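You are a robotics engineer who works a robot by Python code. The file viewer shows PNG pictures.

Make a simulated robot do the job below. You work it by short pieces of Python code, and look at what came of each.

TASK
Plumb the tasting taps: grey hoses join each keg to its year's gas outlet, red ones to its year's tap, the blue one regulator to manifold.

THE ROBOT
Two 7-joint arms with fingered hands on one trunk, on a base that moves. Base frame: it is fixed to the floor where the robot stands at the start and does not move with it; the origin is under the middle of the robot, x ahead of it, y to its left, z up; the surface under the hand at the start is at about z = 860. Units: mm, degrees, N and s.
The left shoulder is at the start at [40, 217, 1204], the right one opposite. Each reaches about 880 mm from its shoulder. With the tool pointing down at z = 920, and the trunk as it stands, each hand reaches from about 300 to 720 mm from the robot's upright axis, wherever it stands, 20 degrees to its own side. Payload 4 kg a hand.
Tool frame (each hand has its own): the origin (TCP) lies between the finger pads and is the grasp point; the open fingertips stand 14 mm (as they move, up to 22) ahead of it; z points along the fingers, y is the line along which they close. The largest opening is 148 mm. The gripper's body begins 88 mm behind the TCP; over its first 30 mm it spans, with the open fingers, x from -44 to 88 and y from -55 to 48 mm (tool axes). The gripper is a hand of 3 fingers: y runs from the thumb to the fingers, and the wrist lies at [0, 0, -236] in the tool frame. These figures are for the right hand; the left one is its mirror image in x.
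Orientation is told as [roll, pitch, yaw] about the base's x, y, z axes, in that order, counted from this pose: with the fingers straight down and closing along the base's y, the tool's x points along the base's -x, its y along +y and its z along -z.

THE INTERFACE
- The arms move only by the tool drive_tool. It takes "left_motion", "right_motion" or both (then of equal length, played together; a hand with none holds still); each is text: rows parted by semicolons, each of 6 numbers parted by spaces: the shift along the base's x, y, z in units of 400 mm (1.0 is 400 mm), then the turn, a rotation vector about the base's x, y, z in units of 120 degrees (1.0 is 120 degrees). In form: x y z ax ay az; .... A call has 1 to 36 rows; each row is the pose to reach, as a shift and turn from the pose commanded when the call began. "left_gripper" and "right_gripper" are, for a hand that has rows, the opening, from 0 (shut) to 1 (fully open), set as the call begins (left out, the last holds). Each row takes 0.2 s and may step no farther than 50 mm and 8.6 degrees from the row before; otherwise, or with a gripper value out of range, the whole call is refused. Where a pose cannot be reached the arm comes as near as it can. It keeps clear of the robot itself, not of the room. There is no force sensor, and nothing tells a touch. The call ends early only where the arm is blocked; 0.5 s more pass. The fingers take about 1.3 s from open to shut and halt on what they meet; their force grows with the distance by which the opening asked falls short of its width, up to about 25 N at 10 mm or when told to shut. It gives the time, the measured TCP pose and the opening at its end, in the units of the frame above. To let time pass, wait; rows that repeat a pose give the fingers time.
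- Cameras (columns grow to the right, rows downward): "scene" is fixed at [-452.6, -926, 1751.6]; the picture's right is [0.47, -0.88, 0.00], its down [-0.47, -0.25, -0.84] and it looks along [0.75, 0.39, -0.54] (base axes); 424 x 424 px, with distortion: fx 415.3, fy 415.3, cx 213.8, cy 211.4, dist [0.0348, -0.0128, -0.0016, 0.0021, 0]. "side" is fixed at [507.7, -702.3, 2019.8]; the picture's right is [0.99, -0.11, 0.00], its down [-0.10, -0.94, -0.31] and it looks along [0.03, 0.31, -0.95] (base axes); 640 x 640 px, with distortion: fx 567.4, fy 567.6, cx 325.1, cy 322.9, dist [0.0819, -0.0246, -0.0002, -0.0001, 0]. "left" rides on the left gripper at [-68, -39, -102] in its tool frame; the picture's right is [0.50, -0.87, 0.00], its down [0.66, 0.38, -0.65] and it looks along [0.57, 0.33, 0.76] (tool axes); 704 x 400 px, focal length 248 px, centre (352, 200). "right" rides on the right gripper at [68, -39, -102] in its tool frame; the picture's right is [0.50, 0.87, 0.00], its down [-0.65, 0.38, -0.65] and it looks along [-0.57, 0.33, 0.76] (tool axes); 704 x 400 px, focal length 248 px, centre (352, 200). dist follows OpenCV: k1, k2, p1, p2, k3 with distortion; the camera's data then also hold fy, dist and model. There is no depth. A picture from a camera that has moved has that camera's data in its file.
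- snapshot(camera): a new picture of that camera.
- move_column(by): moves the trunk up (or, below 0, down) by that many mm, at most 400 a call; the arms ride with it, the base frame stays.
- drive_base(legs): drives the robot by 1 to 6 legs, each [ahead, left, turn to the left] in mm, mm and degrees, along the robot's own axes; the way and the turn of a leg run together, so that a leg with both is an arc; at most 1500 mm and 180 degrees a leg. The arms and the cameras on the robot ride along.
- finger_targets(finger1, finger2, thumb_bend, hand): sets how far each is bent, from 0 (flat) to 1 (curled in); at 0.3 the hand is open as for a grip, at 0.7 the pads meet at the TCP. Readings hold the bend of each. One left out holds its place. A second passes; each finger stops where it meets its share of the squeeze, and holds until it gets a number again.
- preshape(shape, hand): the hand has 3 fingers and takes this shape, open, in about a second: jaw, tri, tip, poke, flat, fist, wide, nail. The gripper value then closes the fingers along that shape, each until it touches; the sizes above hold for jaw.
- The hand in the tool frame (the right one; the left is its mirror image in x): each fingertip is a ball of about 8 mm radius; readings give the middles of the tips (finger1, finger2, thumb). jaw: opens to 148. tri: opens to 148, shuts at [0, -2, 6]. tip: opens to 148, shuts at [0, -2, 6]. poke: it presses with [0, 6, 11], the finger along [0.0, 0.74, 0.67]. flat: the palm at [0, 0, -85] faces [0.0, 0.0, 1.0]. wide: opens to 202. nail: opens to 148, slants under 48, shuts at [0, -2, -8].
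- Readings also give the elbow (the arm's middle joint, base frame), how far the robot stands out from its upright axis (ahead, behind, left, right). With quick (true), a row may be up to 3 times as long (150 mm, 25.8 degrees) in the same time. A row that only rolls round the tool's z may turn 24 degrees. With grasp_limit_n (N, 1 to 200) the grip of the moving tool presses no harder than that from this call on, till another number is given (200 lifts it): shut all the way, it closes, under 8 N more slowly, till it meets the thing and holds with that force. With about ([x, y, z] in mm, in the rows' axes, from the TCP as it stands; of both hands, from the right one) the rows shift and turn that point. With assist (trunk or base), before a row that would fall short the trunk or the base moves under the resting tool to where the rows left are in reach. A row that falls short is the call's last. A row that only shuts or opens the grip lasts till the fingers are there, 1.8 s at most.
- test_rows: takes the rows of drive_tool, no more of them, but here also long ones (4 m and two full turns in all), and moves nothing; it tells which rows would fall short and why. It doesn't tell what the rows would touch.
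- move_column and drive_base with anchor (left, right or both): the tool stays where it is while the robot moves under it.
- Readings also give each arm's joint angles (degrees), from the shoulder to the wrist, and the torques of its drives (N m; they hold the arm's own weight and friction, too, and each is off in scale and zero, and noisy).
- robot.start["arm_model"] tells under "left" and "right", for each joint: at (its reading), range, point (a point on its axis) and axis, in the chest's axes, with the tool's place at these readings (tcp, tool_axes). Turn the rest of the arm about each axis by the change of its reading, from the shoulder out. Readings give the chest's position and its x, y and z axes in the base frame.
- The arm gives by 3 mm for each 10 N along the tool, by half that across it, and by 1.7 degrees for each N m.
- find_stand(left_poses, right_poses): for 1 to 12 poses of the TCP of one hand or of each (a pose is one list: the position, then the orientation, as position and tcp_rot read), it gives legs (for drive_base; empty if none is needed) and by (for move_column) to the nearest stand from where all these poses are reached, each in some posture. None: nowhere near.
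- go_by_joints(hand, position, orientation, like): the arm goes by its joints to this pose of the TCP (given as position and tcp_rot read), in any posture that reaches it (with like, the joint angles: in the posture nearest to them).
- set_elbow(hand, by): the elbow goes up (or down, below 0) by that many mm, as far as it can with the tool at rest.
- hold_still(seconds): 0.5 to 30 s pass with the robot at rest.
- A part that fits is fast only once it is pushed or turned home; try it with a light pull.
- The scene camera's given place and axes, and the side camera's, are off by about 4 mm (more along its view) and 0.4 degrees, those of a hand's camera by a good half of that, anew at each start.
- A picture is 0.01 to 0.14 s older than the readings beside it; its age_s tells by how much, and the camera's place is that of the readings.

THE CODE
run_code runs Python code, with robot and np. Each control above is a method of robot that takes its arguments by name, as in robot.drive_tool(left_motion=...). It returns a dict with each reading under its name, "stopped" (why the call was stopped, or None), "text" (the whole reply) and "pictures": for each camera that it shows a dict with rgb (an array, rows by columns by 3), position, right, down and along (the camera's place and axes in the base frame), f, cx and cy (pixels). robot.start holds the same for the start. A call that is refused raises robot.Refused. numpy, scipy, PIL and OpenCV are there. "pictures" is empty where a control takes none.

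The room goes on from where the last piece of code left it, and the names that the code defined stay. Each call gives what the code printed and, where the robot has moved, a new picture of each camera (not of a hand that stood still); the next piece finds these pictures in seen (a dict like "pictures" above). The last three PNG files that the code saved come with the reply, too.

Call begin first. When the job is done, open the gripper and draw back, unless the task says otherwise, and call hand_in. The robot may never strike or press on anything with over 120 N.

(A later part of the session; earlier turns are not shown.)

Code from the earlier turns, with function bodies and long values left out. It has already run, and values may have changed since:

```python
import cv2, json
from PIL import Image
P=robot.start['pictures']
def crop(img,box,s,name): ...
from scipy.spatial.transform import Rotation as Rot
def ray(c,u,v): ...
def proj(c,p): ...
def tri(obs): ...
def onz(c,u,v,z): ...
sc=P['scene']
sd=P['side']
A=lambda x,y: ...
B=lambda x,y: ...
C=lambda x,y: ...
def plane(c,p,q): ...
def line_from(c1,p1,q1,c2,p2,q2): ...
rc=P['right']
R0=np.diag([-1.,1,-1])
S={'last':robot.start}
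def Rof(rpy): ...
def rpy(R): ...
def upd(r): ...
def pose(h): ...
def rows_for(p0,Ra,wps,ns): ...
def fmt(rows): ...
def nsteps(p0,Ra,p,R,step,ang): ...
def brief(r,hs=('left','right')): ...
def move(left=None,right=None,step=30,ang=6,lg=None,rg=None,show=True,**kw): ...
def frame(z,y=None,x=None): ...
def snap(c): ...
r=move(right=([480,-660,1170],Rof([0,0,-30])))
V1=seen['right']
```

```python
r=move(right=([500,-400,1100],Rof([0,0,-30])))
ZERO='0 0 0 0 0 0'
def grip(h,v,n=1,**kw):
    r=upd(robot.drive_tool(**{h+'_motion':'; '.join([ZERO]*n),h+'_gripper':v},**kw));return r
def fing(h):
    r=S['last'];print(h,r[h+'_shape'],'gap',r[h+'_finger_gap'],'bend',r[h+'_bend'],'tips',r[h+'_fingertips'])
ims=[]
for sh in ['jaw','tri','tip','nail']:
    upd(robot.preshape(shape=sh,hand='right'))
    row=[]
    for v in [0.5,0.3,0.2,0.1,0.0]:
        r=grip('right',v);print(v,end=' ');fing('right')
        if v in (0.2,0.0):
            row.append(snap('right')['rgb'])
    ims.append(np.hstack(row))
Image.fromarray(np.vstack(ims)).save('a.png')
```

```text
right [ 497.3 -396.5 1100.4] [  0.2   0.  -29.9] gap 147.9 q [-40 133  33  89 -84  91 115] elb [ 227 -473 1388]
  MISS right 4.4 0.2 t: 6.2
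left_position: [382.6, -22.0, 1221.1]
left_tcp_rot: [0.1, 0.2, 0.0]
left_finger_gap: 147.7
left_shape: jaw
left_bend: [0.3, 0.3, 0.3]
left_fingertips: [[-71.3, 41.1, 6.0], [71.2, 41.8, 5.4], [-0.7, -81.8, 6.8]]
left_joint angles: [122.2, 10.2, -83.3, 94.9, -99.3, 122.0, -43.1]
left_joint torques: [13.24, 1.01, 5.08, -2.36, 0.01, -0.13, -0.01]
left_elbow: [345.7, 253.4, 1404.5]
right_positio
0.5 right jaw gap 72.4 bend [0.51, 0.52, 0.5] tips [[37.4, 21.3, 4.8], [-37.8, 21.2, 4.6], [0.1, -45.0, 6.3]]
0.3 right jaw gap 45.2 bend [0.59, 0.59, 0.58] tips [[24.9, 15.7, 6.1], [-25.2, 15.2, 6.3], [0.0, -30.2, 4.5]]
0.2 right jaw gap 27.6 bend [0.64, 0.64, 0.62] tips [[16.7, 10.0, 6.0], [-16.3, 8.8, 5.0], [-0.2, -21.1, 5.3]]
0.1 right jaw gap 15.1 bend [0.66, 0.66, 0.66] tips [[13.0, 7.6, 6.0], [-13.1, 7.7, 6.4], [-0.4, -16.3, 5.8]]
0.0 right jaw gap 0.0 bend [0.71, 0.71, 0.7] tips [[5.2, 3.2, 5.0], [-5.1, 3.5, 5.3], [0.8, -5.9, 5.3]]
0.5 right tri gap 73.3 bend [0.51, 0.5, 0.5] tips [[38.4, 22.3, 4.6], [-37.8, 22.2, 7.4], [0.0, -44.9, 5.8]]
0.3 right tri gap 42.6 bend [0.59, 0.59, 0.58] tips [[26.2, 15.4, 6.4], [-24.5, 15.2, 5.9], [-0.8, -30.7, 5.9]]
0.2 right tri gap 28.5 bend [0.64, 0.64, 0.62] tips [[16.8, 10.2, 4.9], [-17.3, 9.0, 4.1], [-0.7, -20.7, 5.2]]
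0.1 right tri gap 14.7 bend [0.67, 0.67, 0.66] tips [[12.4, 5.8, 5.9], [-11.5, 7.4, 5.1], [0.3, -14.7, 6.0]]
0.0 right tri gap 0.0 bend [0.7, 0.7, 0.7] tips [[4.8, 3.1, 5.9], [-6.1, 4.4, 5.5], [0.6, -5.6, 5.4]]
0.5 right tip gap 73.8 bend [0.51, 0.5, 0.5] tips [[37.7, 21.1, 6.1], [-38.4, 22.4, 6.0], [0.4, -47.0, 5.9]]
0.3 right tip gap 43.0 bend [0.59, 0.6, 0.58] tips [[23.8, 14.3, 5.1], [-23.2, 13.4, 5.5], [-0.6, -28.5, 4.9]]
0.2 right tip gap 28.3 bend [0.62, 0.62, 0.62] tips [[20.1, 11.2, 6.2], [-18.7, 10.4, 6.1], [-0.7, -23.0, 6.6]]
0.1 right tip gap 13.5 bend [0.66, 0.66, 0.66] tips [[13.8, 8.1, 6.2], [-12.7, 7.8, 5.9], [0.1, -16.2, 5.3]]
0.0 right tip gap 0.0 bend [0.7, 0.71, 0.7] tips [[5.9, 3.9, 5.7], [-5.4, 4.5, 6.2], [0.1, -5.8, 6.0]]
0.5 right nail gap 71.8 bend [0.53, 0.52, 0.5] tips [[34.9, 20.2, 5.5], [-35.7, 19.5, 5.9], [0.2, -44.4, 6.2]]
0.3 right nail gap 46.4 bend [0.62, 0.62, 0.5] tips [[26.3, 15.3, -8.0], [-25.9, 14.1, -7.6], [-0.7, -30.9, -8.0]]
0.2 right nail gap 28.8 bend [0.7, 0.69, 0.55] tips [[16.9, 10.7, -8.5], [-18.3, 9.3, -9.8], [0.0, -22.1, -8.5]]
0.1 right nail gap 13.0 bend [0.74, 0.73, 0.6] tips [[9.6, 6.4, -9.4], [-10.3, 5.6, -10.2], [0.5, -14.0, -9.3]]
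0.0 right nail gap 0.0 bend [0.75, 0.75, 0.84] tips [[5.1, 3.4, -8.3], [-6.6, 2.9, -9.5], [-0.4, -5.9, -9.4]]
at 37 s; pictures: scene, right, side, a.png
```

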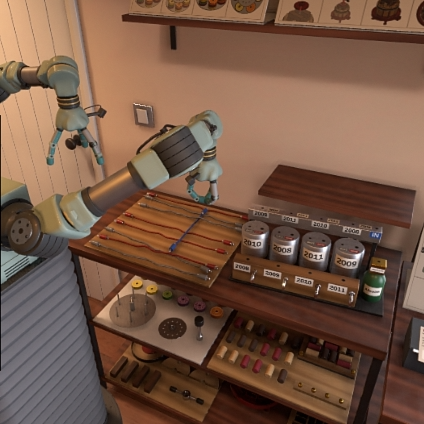

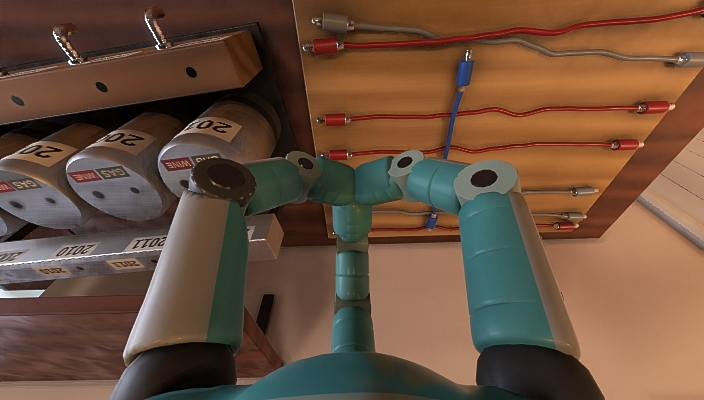

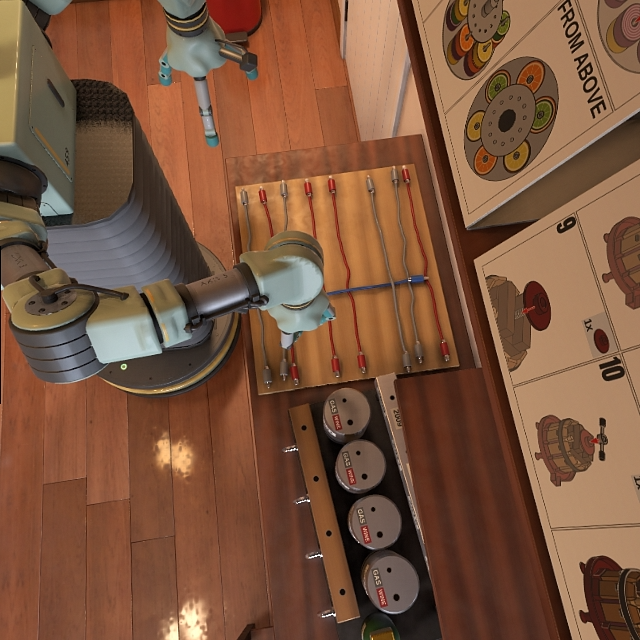

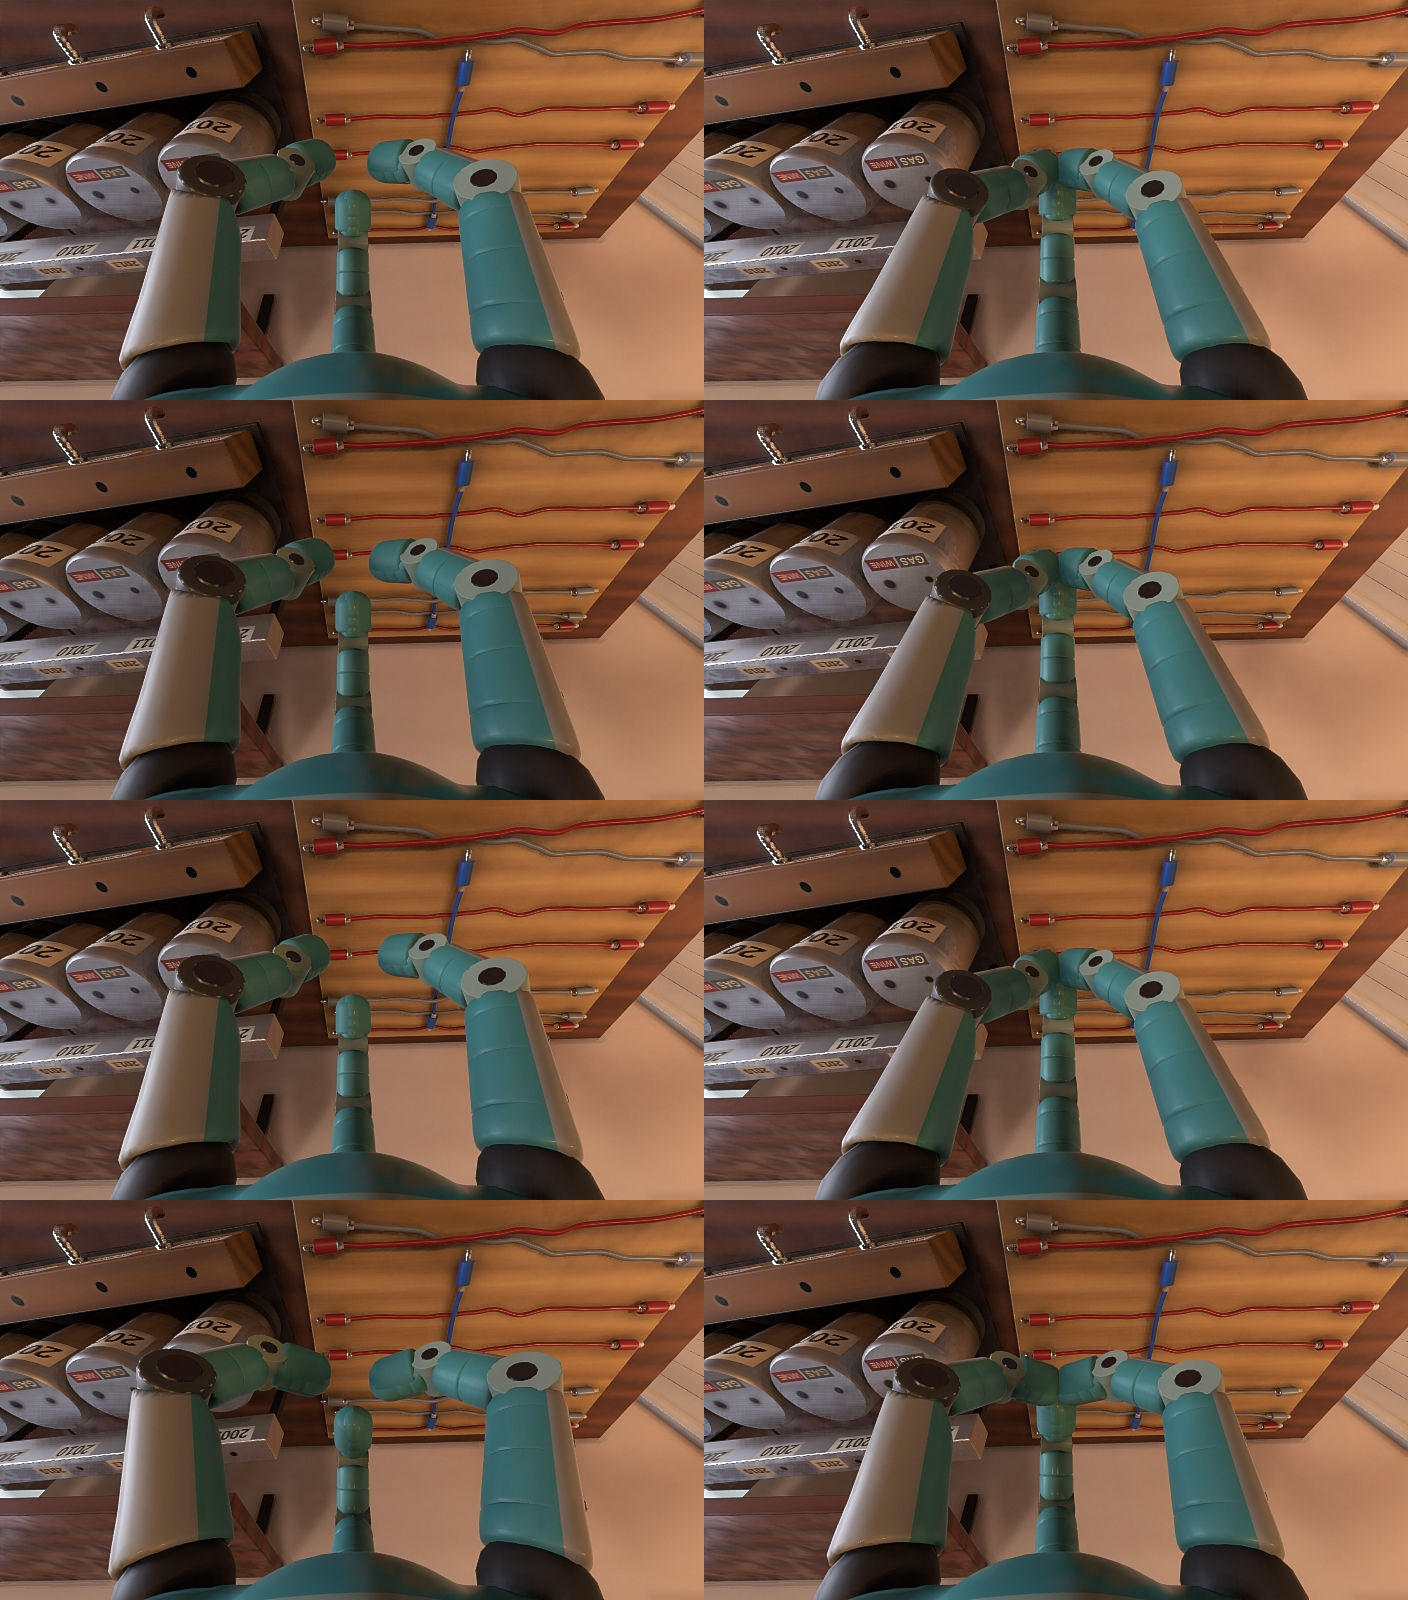

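```python
upd(robot.preshape(shape='jaw',hand='right'));grip('right',0.45)
r=move(right=([530,-390,1000],Rof([0,0,-30])))
r=move(right=([535,-395,915],Rof([0,0,-30])))
V2=snap('right')
r=move(right=([470,-395,915],Rof([0,0,-30])))
V3=snap('right')
crop(V2['rgb'],(220,60,460,240),5,'a.png');crop(V3['rgb'],(220,60,460,240),5,'b.png')
```

```text
right [ 529.5 -392.3 1000. ] [ -0.1  -0.2 -30. ] gap 67.4 q [-55 134  36  86 -84  78 121] elb [ 272 -469 1335]
right [ 536. -394.  916.] [ -0.1  -0.1 -30. ] gap 67.4 q [-66 135  36  83 -84  68 124] elb [ 297 -460 1293]
right [ 469.9 -393.1  914.5] [  0.3   0.2 -30. ] gap 67.4 q [-58 128  30 100 -91  64 135] elb [ 253 -497 1307]
at 44 s; pictures: scene, right, side, a.png, b.png
```

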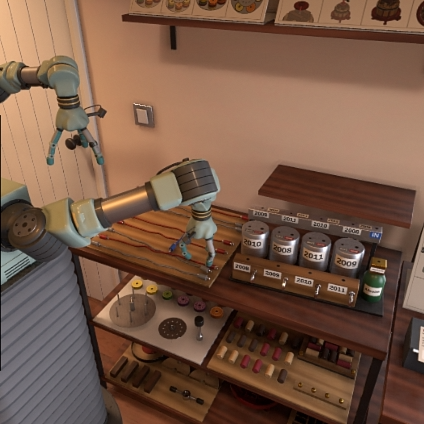

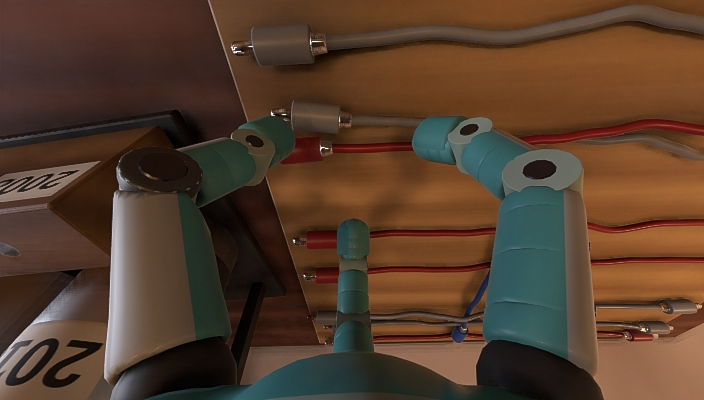

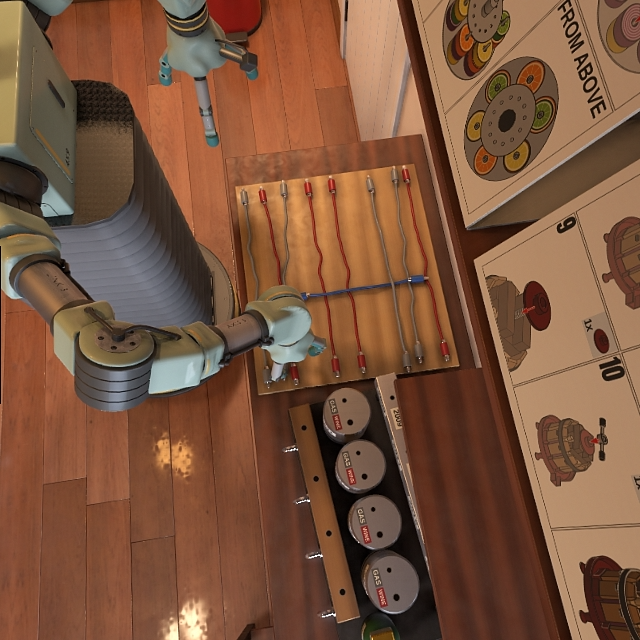

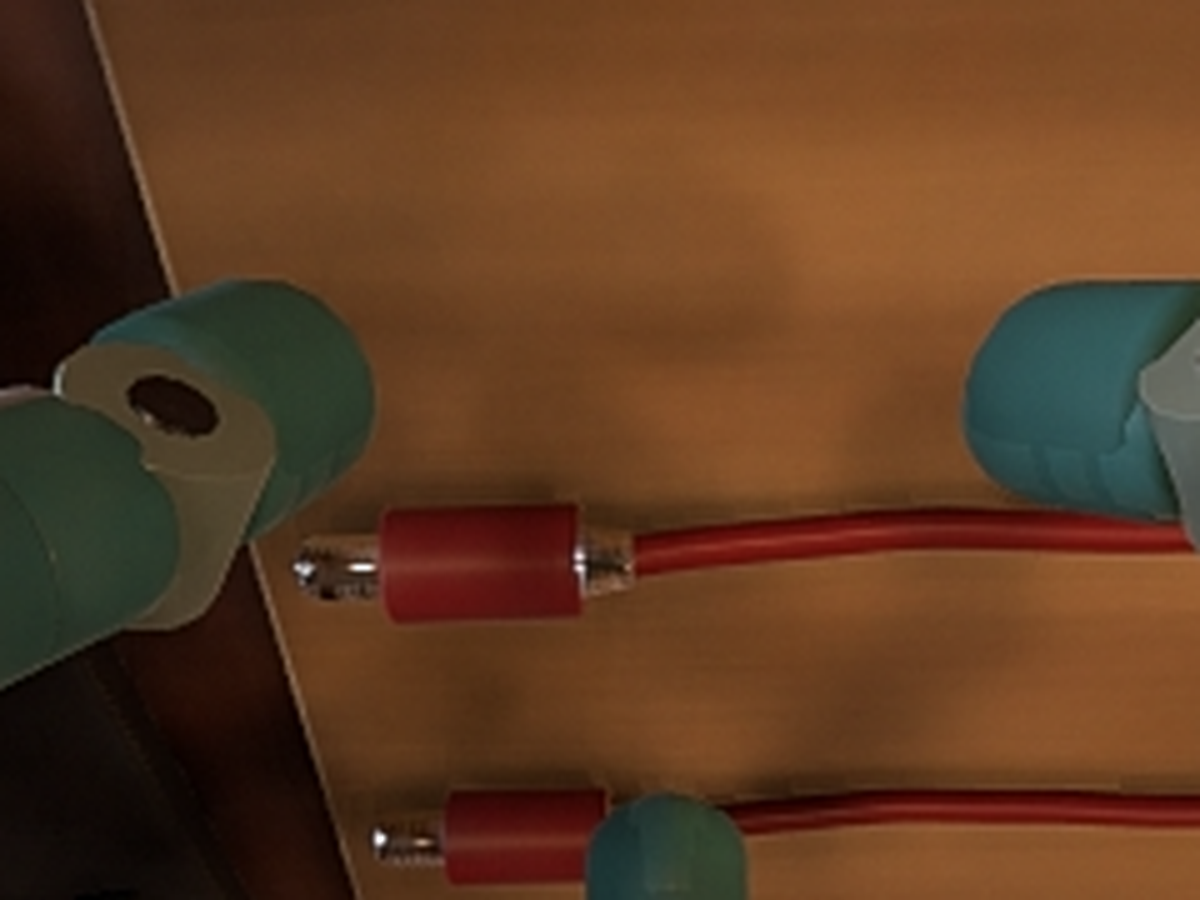

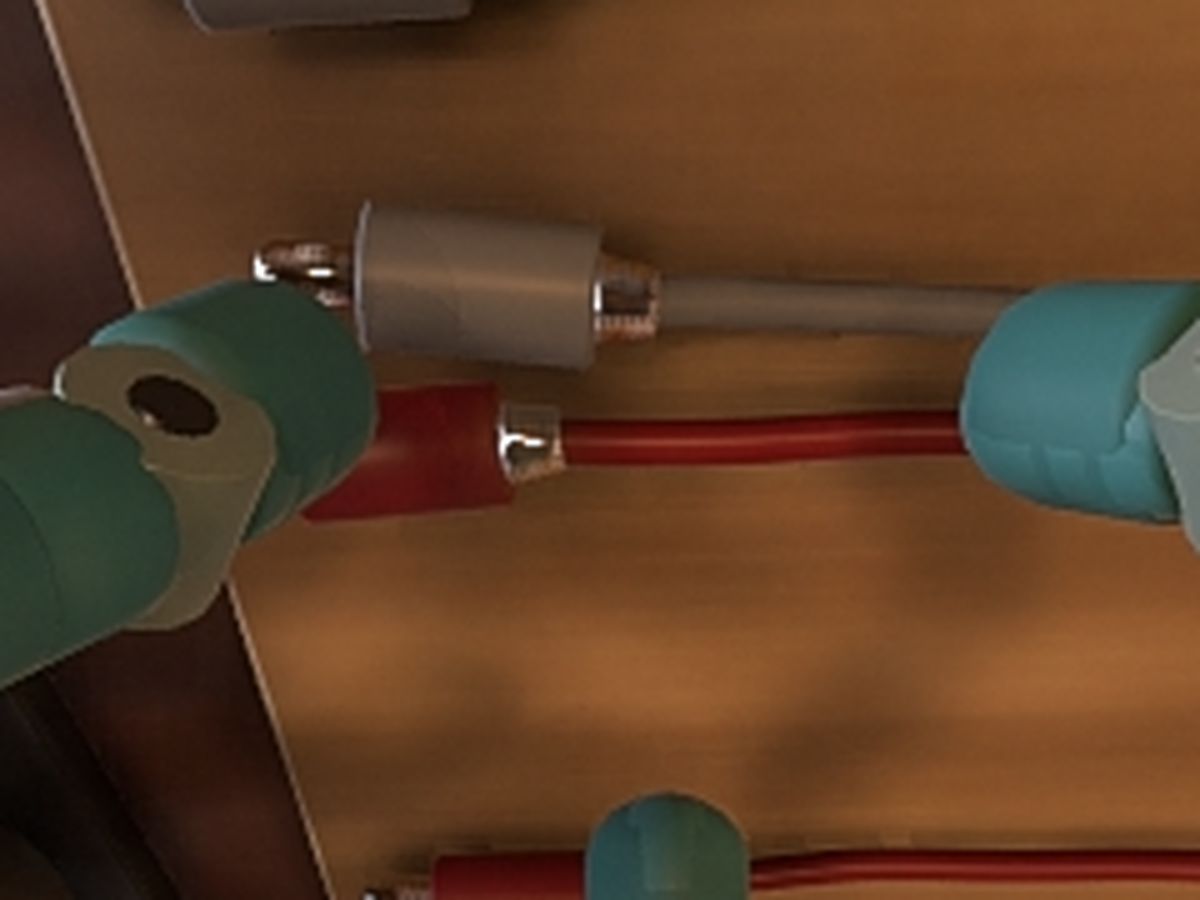

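```python
def cp(c,box,s): return lambda x,y:(c,box[0]+(x+.5)/s-.5,box[1]+(y+.5)/s-.5)
a=cp(V2,(220,60),5);b=cp(V3,(220,60),5)
print(*tri([a(293,571),(V3,293,241),C(470,948)]))
for nm,p in dict(tip=(293,571),f=(383,567),r=(582,560),fer=(634,558),top=(480,505),bot=(480,621),pt=(345,535),pb=(345,600),ht=(700,527),hb=(700,568)).items():
    print(nm,onz(*a(*p),868))
c=V2;print('depth',(onz(*a(480,563),868)-c['position'])@c['along'])
crop(V3['rgb'],(210,0,370,90),8,'a.png')
for nm,p in dict(tip=(231,48),f=(252,47),r=(310,44),fer=(327,43),top=(282,26),bot=(284,65)).items():
    print(nm,onz(V3,*p,868))
print('depth',(onz(V3,282,45,868)-V3['position'])@V3['along'])
print(*tri([(V3,231,48),C(194,990)]))
```

```text
[ 559.  -446.2  874.9] [1.9 0.9 1.2]
tip [ 561.7 -449.3  868. ]
f [ 560.9 -435.9  868. ]
r [ 559.7 -406.7  868. ]
fer [ 559.3 -399.   868. ]
top [ 550.3 -420.7  868. ]
bot [ 570.8 -422.6  868. ]
pt [ 555.4 -440.6  868. ]
pb [ 566.9 -442.5  868. ]
ht [ 554.  -389.5  868. ]
hb [ 561.1 -389.4  868. ]
depth 181.17153109099073
tip [ 415.5 -456.7  868. ]
f [ 415.1 -445.8  868. ]
r [ 413.8 -415.9  868. ]
fer [ 413.4 -407.2  868. ]
top [ 406.2 -428.8  868. ]
bot [ 423.4 -430.9  868. ]
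depth 126.73812194363366
[ 415.8 -453.   875.7] [1.6 1.6]
at 44 s; pictures: a.png
```

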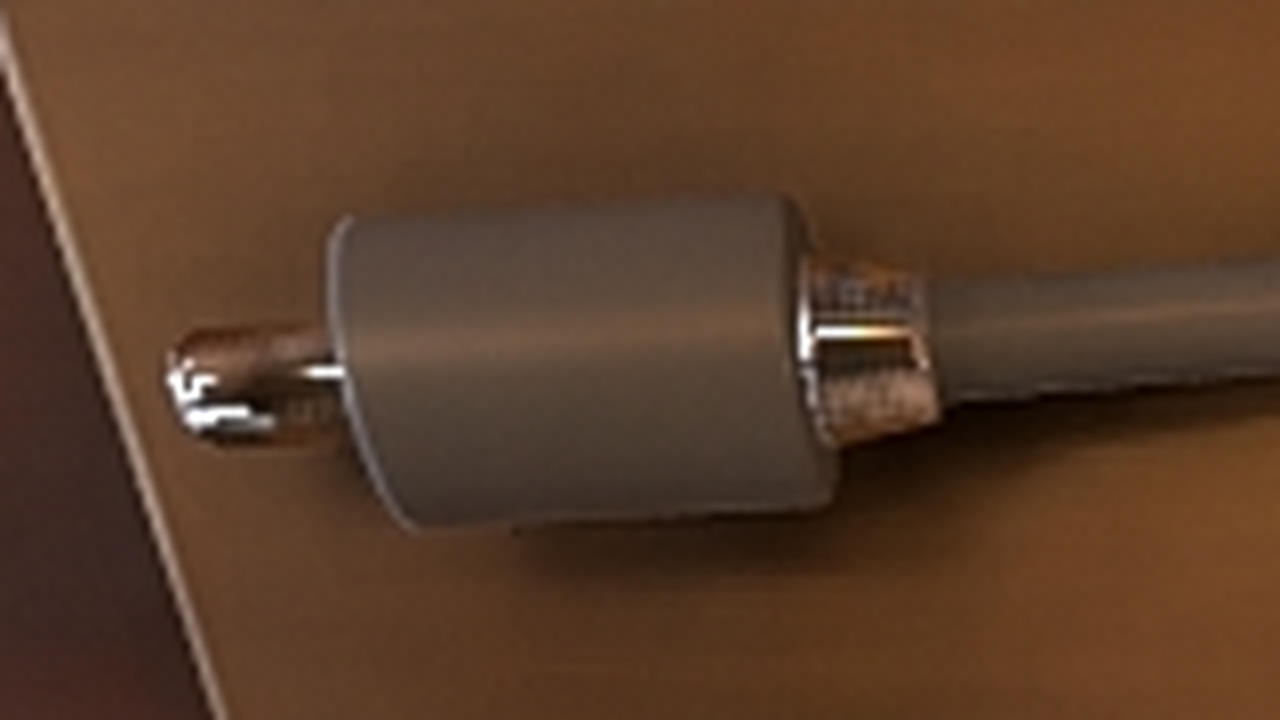

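```python
r=move(right=([450,-390,1090],None))
Rv=Rot.from_euler('y',-40,degrees=True).as_matrix()@Rof([0,0,-30])
Rv=Rot.from_euler('z',-25,degrees=True).as_matrix()@Rv
r=move(right=([500,-480,1085],Rv))
V4=snap('right')
print(V4['position'])
Image.fromarray(V4['rgb'][::-1,::-1]).resize((1408,800),Image.LANCZOS).save('a.png')
```

```text
right [ 450.2 -393.5 1091.2] [  0.2   0.4 -30. ] gap 67.4 q [-33 129  28 101 -85  88 121] elb [ 191 -493 1393]
  MISS right 3.7 0.2 t: 45.7
left_position: [383.8, -22.7, 1221.5]
left_tcp_rot: [0.1, 0.2, 0.0]
left_finger_gap: 147.7
left_shape: jaw
left_bend: [0.3, 0.3, 0.3]
left_fingertips: [[-71.3, 41.1, 6.0], [71.2, 41.8, 5.4], [-0.7, -81.8, 6.8]]
left_joint angles: [122.3, 10.2, -83.4, 94.5, -99.2, 122.1, -43.4]
left_joint torques: [13.86, 1.69, 5.0, -2.29, 0.02, -0.08, -0.05]
left_elbow: [347.7, 250.8, 1400.5]
right_positio
right [ 499.4 -478.1 1082.6] [ 23.  -34.  -62.3] gap 67.4 q [ -29  108   29  121 -139   79  173] elb [ 125 -560 1300]
  MISS right 3.1 0.3 t: 47.8
left_position: [383.4, -22.7, 1221.1]
left_tcp_rot: [0.1, 0.2, 0.0]
left_finger_gap: 147.7
left_shape: jaw
left_bend: [0.3, 0.3, 0.3]
left_fingertips: [[-71.3, 41.1, 6.0], [71.2, 41.8, 5.4], [-0.7, -81.8, 6.8]]
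left_joint angles: [122.3, 10.3, -83.4, 94.5, -99.2, 122.2, -43.6]
left_joint torques: [13.94, 1.73, 5.01, -2.39, 0.09, -0.1, -0.04]
left_elbow: [344.8, 251.8, 1401.1]
right_positio
[ 384.3 -424.4 1110.4]
at 48 s; pictures: scene, right, side, a.png
```

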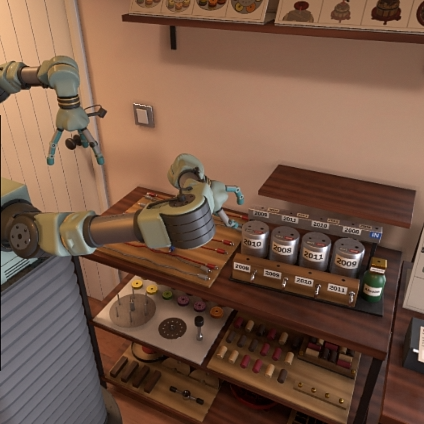

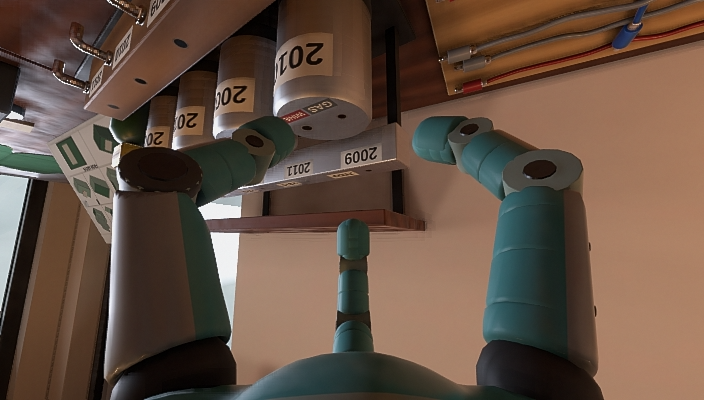

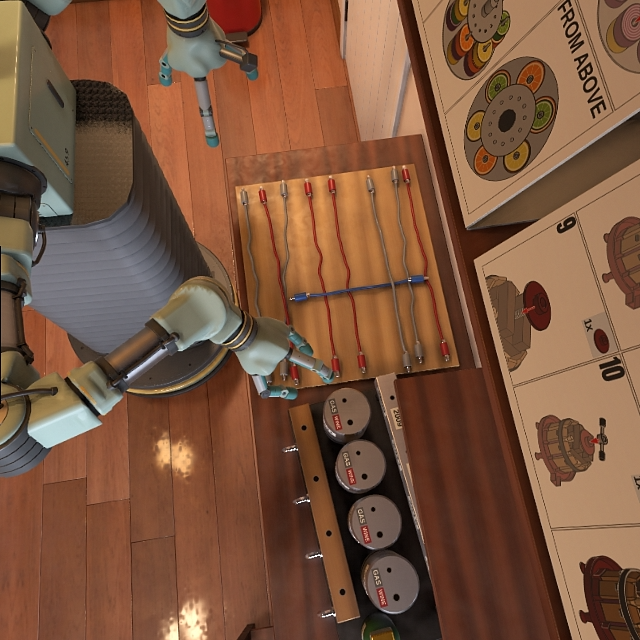

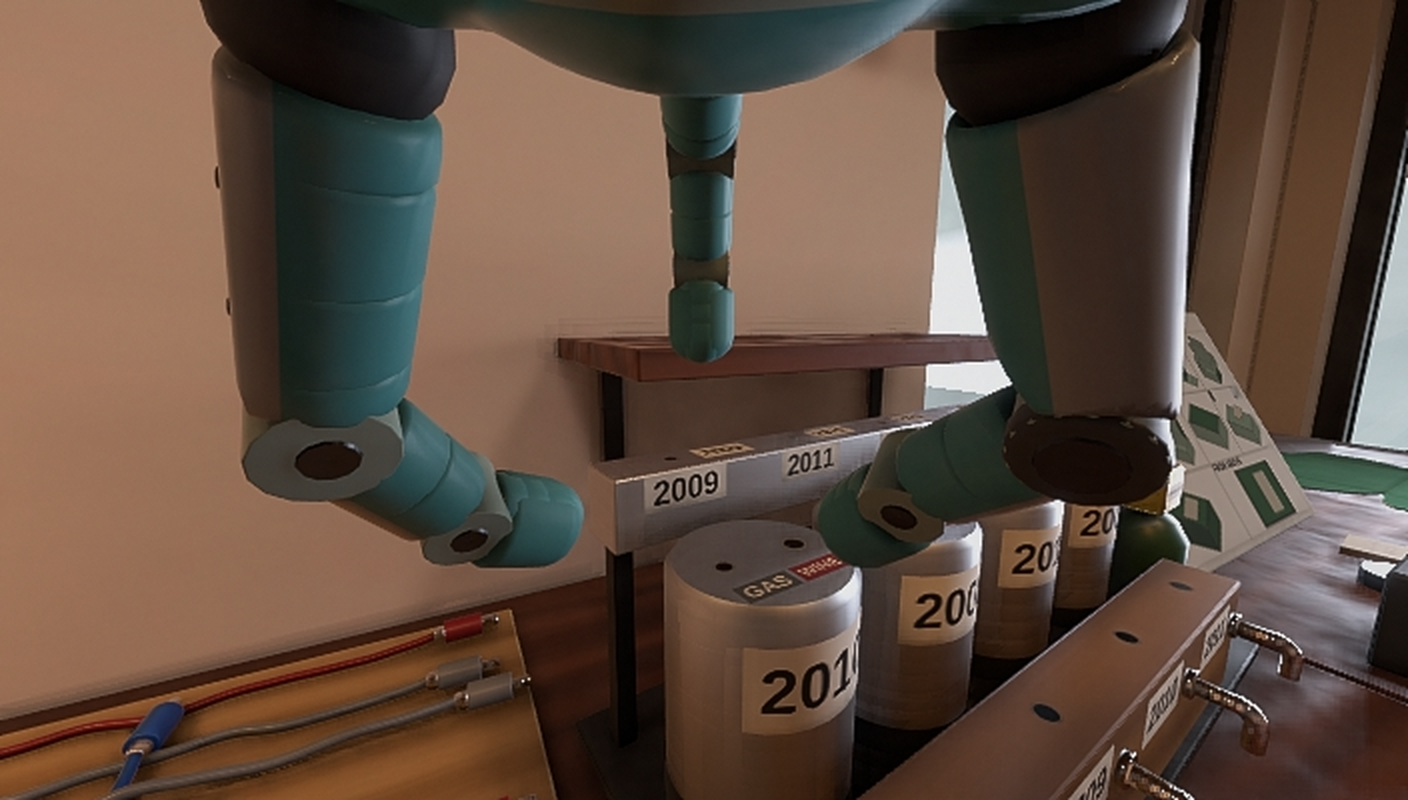

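```python
f4=lambda x,y:(V4,703-((x+.5)/2-.5),399-((y+.5)/2-.5))
f1=lambda x,y:(V1,519-((x+.5)/4-.5),349-((y+.5)/4-.5))
print('top',*tri([f4(637,348),f1(188,363),B(505,80)]))
print('bot',*tri([f4(638,381),f1(207,406)]))
print('back top',*tri([f4(558,338),f1(333,75)]))
print('m2009',*tri([f4(670,458),f1(307,515),B(489,151)]))
print('man corner',*tri([f4(614,481),f1(172,566),B(423,72)]))
print('man corner b',*tri([f4(591,464),f1(190,494),B(500,50)]))
print('g2010',*tri([f4(724,566),f1(231,761),B(297,161)]))
print('w2010',*tri([f4(793,544),f1(365,748),B(320,249)]))
print('t2009',*tri([f4(1046,712),f1(634,1056),B(184,475)]))
print('t2010',*tri([f4(1126,636),f1(927,1019),B(235,693)]))
print('t2011',*tri([f4(1180,586),f1(1206,983),B(290,928)]))
```

```text
top [ 645.2 -508.1 1095. ] [0.6 2.1 2.2]
bot [ 643.7 -507.  1078.1] [0.8 0.8]
back top [ 854.1 -499.2 1094.8] [0.4 0.4]
m2009 [ 644.  -526.2 1031.6] [0.3 1.2 1.4]
man corner [ 620.2 -487.2 1030.5] [0.9 1.4 2.2]
man corner b [ 654.8 -482.  1030.9] [0.5 1.7 1.4]
g2010 [ 560.7 -517.4 1006.2] [0.3 1.4 1.3]
w2010 [ 566.5 -557.5 1005.5] [0.3 1.1 1. ]
t2009 [ 495.8 -643.6  939.4] [0.6 0.9 0.9]
t2010 [ 509.2 -737.9  939.7] [0.5 0.4 0.6]
t2011 [ 522.7 -832.6  939. ] [0.4 0.2 0.5]
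at 48 s; pictures: none, as the robot has not moved
```

```python
r=move(right=([450,-390,1100],Rof([0,0,-30])))
def ft(h,**k):
    r=upd(robot.finger_targets(hand=h,**k));return r
row=[]
for b in [0.0,0.1,0.2,0.3,0.45,0.6,0.7,0.8,0.9,1.0]:
    ft('right',finger1=0.3,finger2=0.3,thumb_bend=b);print(b,end=' ');fing('right')
    if b in (0.0,0.1,0.8,1.0): row.append(snap('right')['rgb'])
Image.fromarray(np.vstack([np.hstack(row[:2]),np.hstack(row[2:])])).save('a.png')
```

```text
right [ 450.4 -390.9 1101. ] [  0.   0. -30.] gap 67.4 q [-34 127  33 101 -90  94 121] elb [ 191 -499 1382]
0.0 right fingers gap 154.1 bend [0.3, 0.3, 0.0] tips [[72.1, 41.0, 5.6], [-71.5, 41.1, 5.8], [0.0, -110.9, -14.2]]
0.1 right fingers gap 147.6 bend [0.3, 0.3, 0.12] tips [[72.1, 41.0, 5.6], [-71.5, 41.1, 5.8], [0.6, -105.3, -7.8]]
0.2 right fingers gap 137.2 bend [0.3, 0.3, 0.2] tips [[72.1, 41.0, 5.6], [-71.5, 41.1, 5.8], [0.2, -92.9, -0.1]]
0.3 right fingers gap 127.0 bend [0.3, 0.3, 0.3] tips [[72.1, 41.0, 5.6], [-71.5, 41.1, 5.8], [-0.2, -81.8, 5.3]]
0.45 right fingers gap 116.1 bend [0.3, 0.3, 0.33] tips [[72.1, 41.0, 5.6], [-71.5, 41.1, 5.8], [0.1, -69.3, 8.8]]
0.6 right fingers gap 82.4 bend [0.3, 0.3, 0.6] tips [[72.1, 41.0, 5.6], [-71.5, 41.1, 5.8], [0.1, -24.9, 4.4]]
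0.7 right fingers gap 71.8 bend [0.3, 0.3, 0.7] tips [[72.1, 41.0, 5.6], [-71.5, 41.1, 5.8], [-0.1, -7.7, 5.7]]
0.8 right fingers gap 64.2 bend [0.3, 0.3, 0.8] tips [[72.1, 41.0, 5.6], [-71.5, 41.1, 5.8], [-0.4, 8.9, -6.0]]
0.9 right fingers gap 64.2 bend [0.3, 0.3, 0.93] tips [[72.1, 41.0, 5.6], [-71.5, 41.1, 5.8], [0.9, 21.6, -21.8]]
1.0 right fingers gap 71.4 bend [0.3, 0.3, 1.0] tips [[72.1, 41.0, 5.6], [-71.5, 41.1, 5.8], [0.1, 26.9, -40.1]]
at 61 s; pictures: scene, right, side, a.png
```

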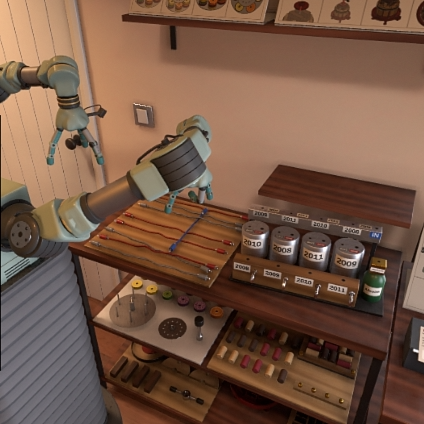

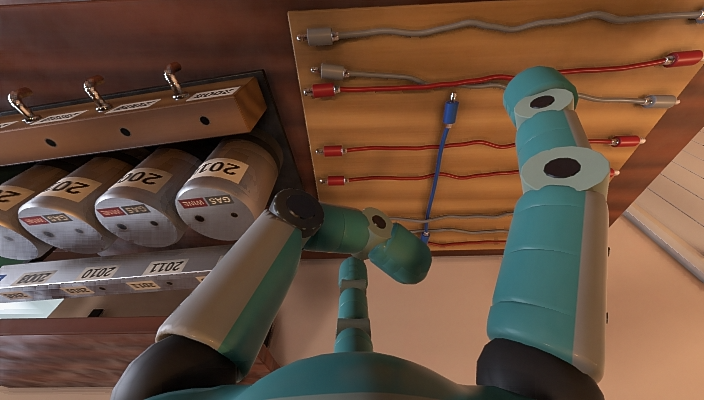

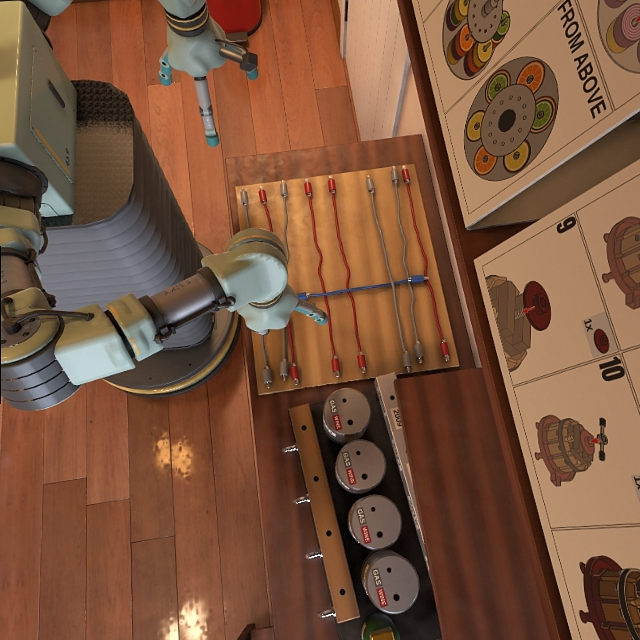

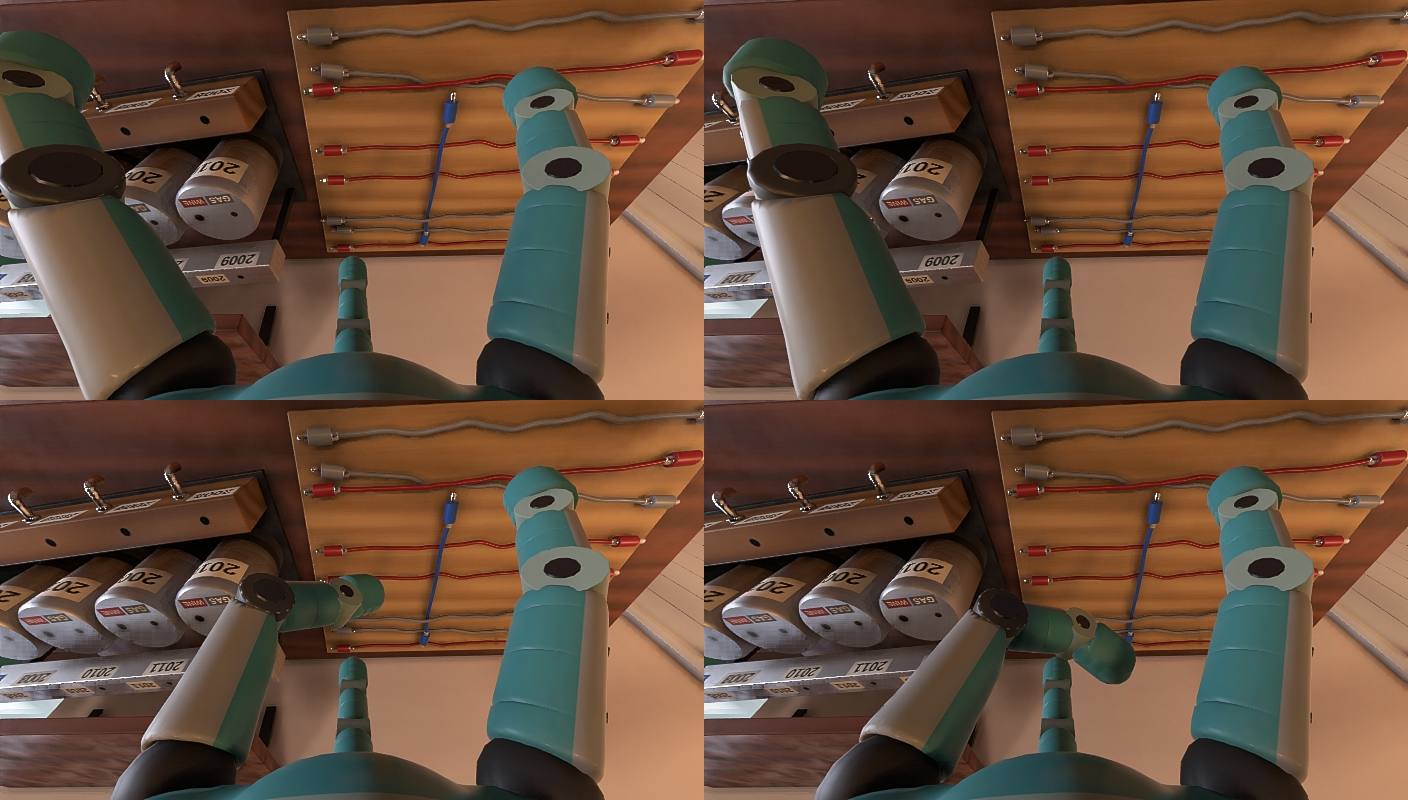

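```python
from scipy.optimize import least_squares
from scipy.ndimage import map_coordinates, gaussian_filter
DIM=dict(R=8.0,L=28.0,pin=13.0,rp=dict(grey=3.15,red=4.3,blue=3.5),fer=7.0)
def unit(v): v=np.array(v,float);return v/np.linalg.norm(v)
def perp(a):
    u=unit(np.cross(a,[0,0,1.] if abs(a[2])<.9 else [1.,0,0]));return u,np.cross(a,u)
def outline(c,o,a,R=None,L=None,full=False,col='grey'):
    # 3D outline points of the body, and a second point outward of each
    R=R or DIM['R'];L=L or DIM['L']
    w=np.array(c['position'])-o;h=w@a;wp=w-h*a;D=np.linalg.norm(wp);e1=wp/D;e2=np.cross(a,e1)
    al=np.arccos(min(1,R/D));pts=[];nr=[]
    for sg in (1,-1):
        n=np.cos(al)*e1+sg*np.sin(al)*e2
        for s in np.linspace(1.5,L-1.5,14): pts.append(o-a*s+R*n);nr.append(n)
    for s,sg in ((0,1),(L,-1)):
        vis=(h+s)*sg>0
        for t in np.linspace(-.85,.85,9):
            th=t*al;n=np.cos(th)*e1+np.sin(th)*e2
            pts.append(o-a*s+R*n);nr.append(sg*a)
    if full:
        rp=DIM['rp'][col]
        for sg in (1,-1):
            for s in np.linspace(1,DIM['pin']-rp,5): pts.append(o+a*s+sg*rp*e2);nr.append(sg*e2)
        v=unit(w-a*(DIM['pin']-rp));e3=unit(a-v*(a@v))
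        for t in np.linspace(-1.3,1.3,7):
            n=np.cos(t)*e3+np.sin(t)*e2;pts.append(o+a*(DIM['pin']-rp)+rp*n);nr.append(n)
    return np.array(pts),np.array(nr)
def tealmask(rgb):
    f=rgb.astype(float);m=(f[...,1]>f[...,0]*1.05)&(f[...,1]>f[...,2]*0.8)&(f[...,1]>25)
    return cv2.dilate(m.astype(np.uint8),np.ones((5,5),np.uint8))>0
def feat(rgb):
    f=np.log(gaussian_filter(rgb.astype(float),(.6,.6,0))+12);m=f.mean(2,keepdims=True)
    return np.concatenate([(f-m)*2.0,m*0.6],2)
def edges(c,F,M,pts,nr,w):
    uv=proj(c,pts);n=proj(c,pts+nr*.3)-uv
    # normal of the outline from its tangent
    tg=np.zeros_like(uv)
    for i0,i1 in ((0,14),(14,28),(28,37),(37,46)): tg[i0:i1]=np.gradient(uv[i0:i1],axis=0)
    nn=np.stack([tg[:,1],-tg[:,0]],1);nn/=np.linalg.norm(nn,axis=1,keepdims=True)+1e-9
    nn*=np.sign((nn*n).sum(1))[:,None]
    t=np.arange(-w-.5,w+.51,.25);q=uv[:,None,:]+t[None,:,None]*nn[:,None,:]
    v=np.stack([map_coordinates(F[...,k],[q[...,1],q[...,0]],order=1,mode='nearest') for k in range(F.shape[2])],2)
    g=np.linalg.norm(v[:,4:]-v[:,:-4],axis=2);tt=t[2:-2]
    g2=g*np.exp(-.5*(tt/(w*1.0))**2);i=g2.argmax(1);k=np.arange(len(i))
    e=uv+tt[i][:,None]*nn;st=g[k,i]
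    ok=(i>0)&(i<len(tt)-1)&(st>.04)&(e[:,0]>1)&(e[:,1]>1)&(e[:,0]<F.shape[1]-2)&(e[:,1]<F.shape[0]-2)
    ei=np.clip(np.round(e).astype(int),0,[F.shape[1]-1,F.shape[0]-1]);ok&=~M[ei[:,1],ei[:,0]]
    return e,nn,ok
def fit_plug(cs,o,a,prior=None,dims=False,ws=(5,4,3,2,1.5,1.5)):
    o=np.array(o,float);a=unit(a);Fs=[(feat(c['rgb']),tealmask(c['rgb'])) for c in cs];R,L=DIM['R'],DIM['L']
    for w in ws:
        E=[edges(c,F,M,*outline(c,o,a,R,L),w) for c,(F,M) in zip(cs,Fs)];u,v=perp(a)
        def un(x): return o+x[:3],unit(a+u*x[3]/20+v*x[4]/20),R+(x[5] if dims else 0),L+(x[6] if dims else 0)
        def res(x):
            oo,aa,RR,LL=un(x);r=[]
            for c,(e,nn,ok) in zip(cs,E):
                d=((proj(c,outline(c,oo,aa,RR,LL)[0])-e)*nn).sum(1)[ok]
                r.append(np.sign(d)*np.sqrt(np.log1p((d/.6)**2)))
            r.append(x*.03)
            if prior: r.append(np.array(prior(oo,aa),float))
            return np.concatenate(r)
        s=least_squares(res,np.zeros(7 if dims else 5),diff_step=None);o,a,R,L=un(s.x)
    n=sum(e[2].sum() for e in E)
    return dict(o=o,a=a,R=R,L=L,n=int(n),q=float(np.sqrt(np.mean(s.fun[:n]**2))) if n else 9)
def overlay(c,fits=(),pts=(),half=(60,45),s=6,ctr=None,col='grey',rot=0):
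    if ctr is None: ctr=proj(c,fits[0]['o']-fits[0]['a']*8) if len(fits) else proj(c,pts[0])
    x0=int(round(ctr[0]-half[0]));y0=int(round(ctr[1]-half[1]))
    Mx=np.array([[s,0,(.5-x0)*s-.5],[0,s,(.5-y0)*s-.5]],float)
    im=cv2.warpAffine(c['rgb'],Mx,(2*half[0]*s,2*half[1]*s),flags=cv2.INTER_CUBIC)
    im=(255*(im/255.)**.75).astype(np.uint8)
    T=lambda uv:tuple(int(round(z)) for z in Mx@np.r_[uv,1])
    for f in fits:
        for uv in proj(c,outline(c,f['o'],f['a'],f.get('R'),f.get('L'),True,col)[0]): cv2.circle(im,T(uv),1,(0,255,0),-1)
    for p in pts: cv2.drawMarker(im,T(proj(c,p)),(0,255,255),cv2.MARKER_CROSS,9,1)
    return np.ascontiguousarray(np.rot90(im,rot))
def save(ims,name='a.png'):
    ims=ims if isinstance(ims,list) else [ims];H=max(i.shape[0] for i in ims)
    Image.fromarray(np.hstack([np.pad(i,((0,H-i.shape[0]),(0,0),(0,0))) for i in ims])).save(name)
f=fit_plug([V2,V3],[559,-434,874.5],[0.04,-1,0],dims=True);print(f)
save([overlay(V2,[f],col='red',half=(45,35)),overlay(V3,[f],col='red',half=(45,35))],'a.png')
ft('right',finger1=0.55,finger2=0.55,thumb_bend=0.0);fing('right')
r=move(right=([430,-400,1020],Rof([0,0,75])),ang=8)
r=move(right=([420,-415,930],Rof([0,0,182])),ang=8)
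V5=snap('right')
```

```text
{'o': array([ 552.6, -431.1,  879.9]), 'a': array([ 0.1, -1. , -0. ]), 'R': np.float64(7.420341274963917), 'L': np.float64(25.520056853048942), 'n': 79, 'q': 0.340662403507371}
right fingers gap 58.1 bend [0.48, 0.49, 0.62] tips [[40.0, 23.4, 9.8], [-40.1, 22.9, 10.4], [0.0, -37.2, 13.5]]
right [ 428.1 -398.7 1021.3] [ 0.   0.2 75. ] gap 125.2 q [-39 121  30 109 -95  84  25] elb [ 189 -518 1343]
right [ 421.1 -417.1  928.3] [  -0.3   -0.3 -177.7] gap 126.3 q [-49 120  25 109 -98  68 -76] elb [ 203 -527 1310]
at 69 s; pictures: scene, right, side, a.png
```

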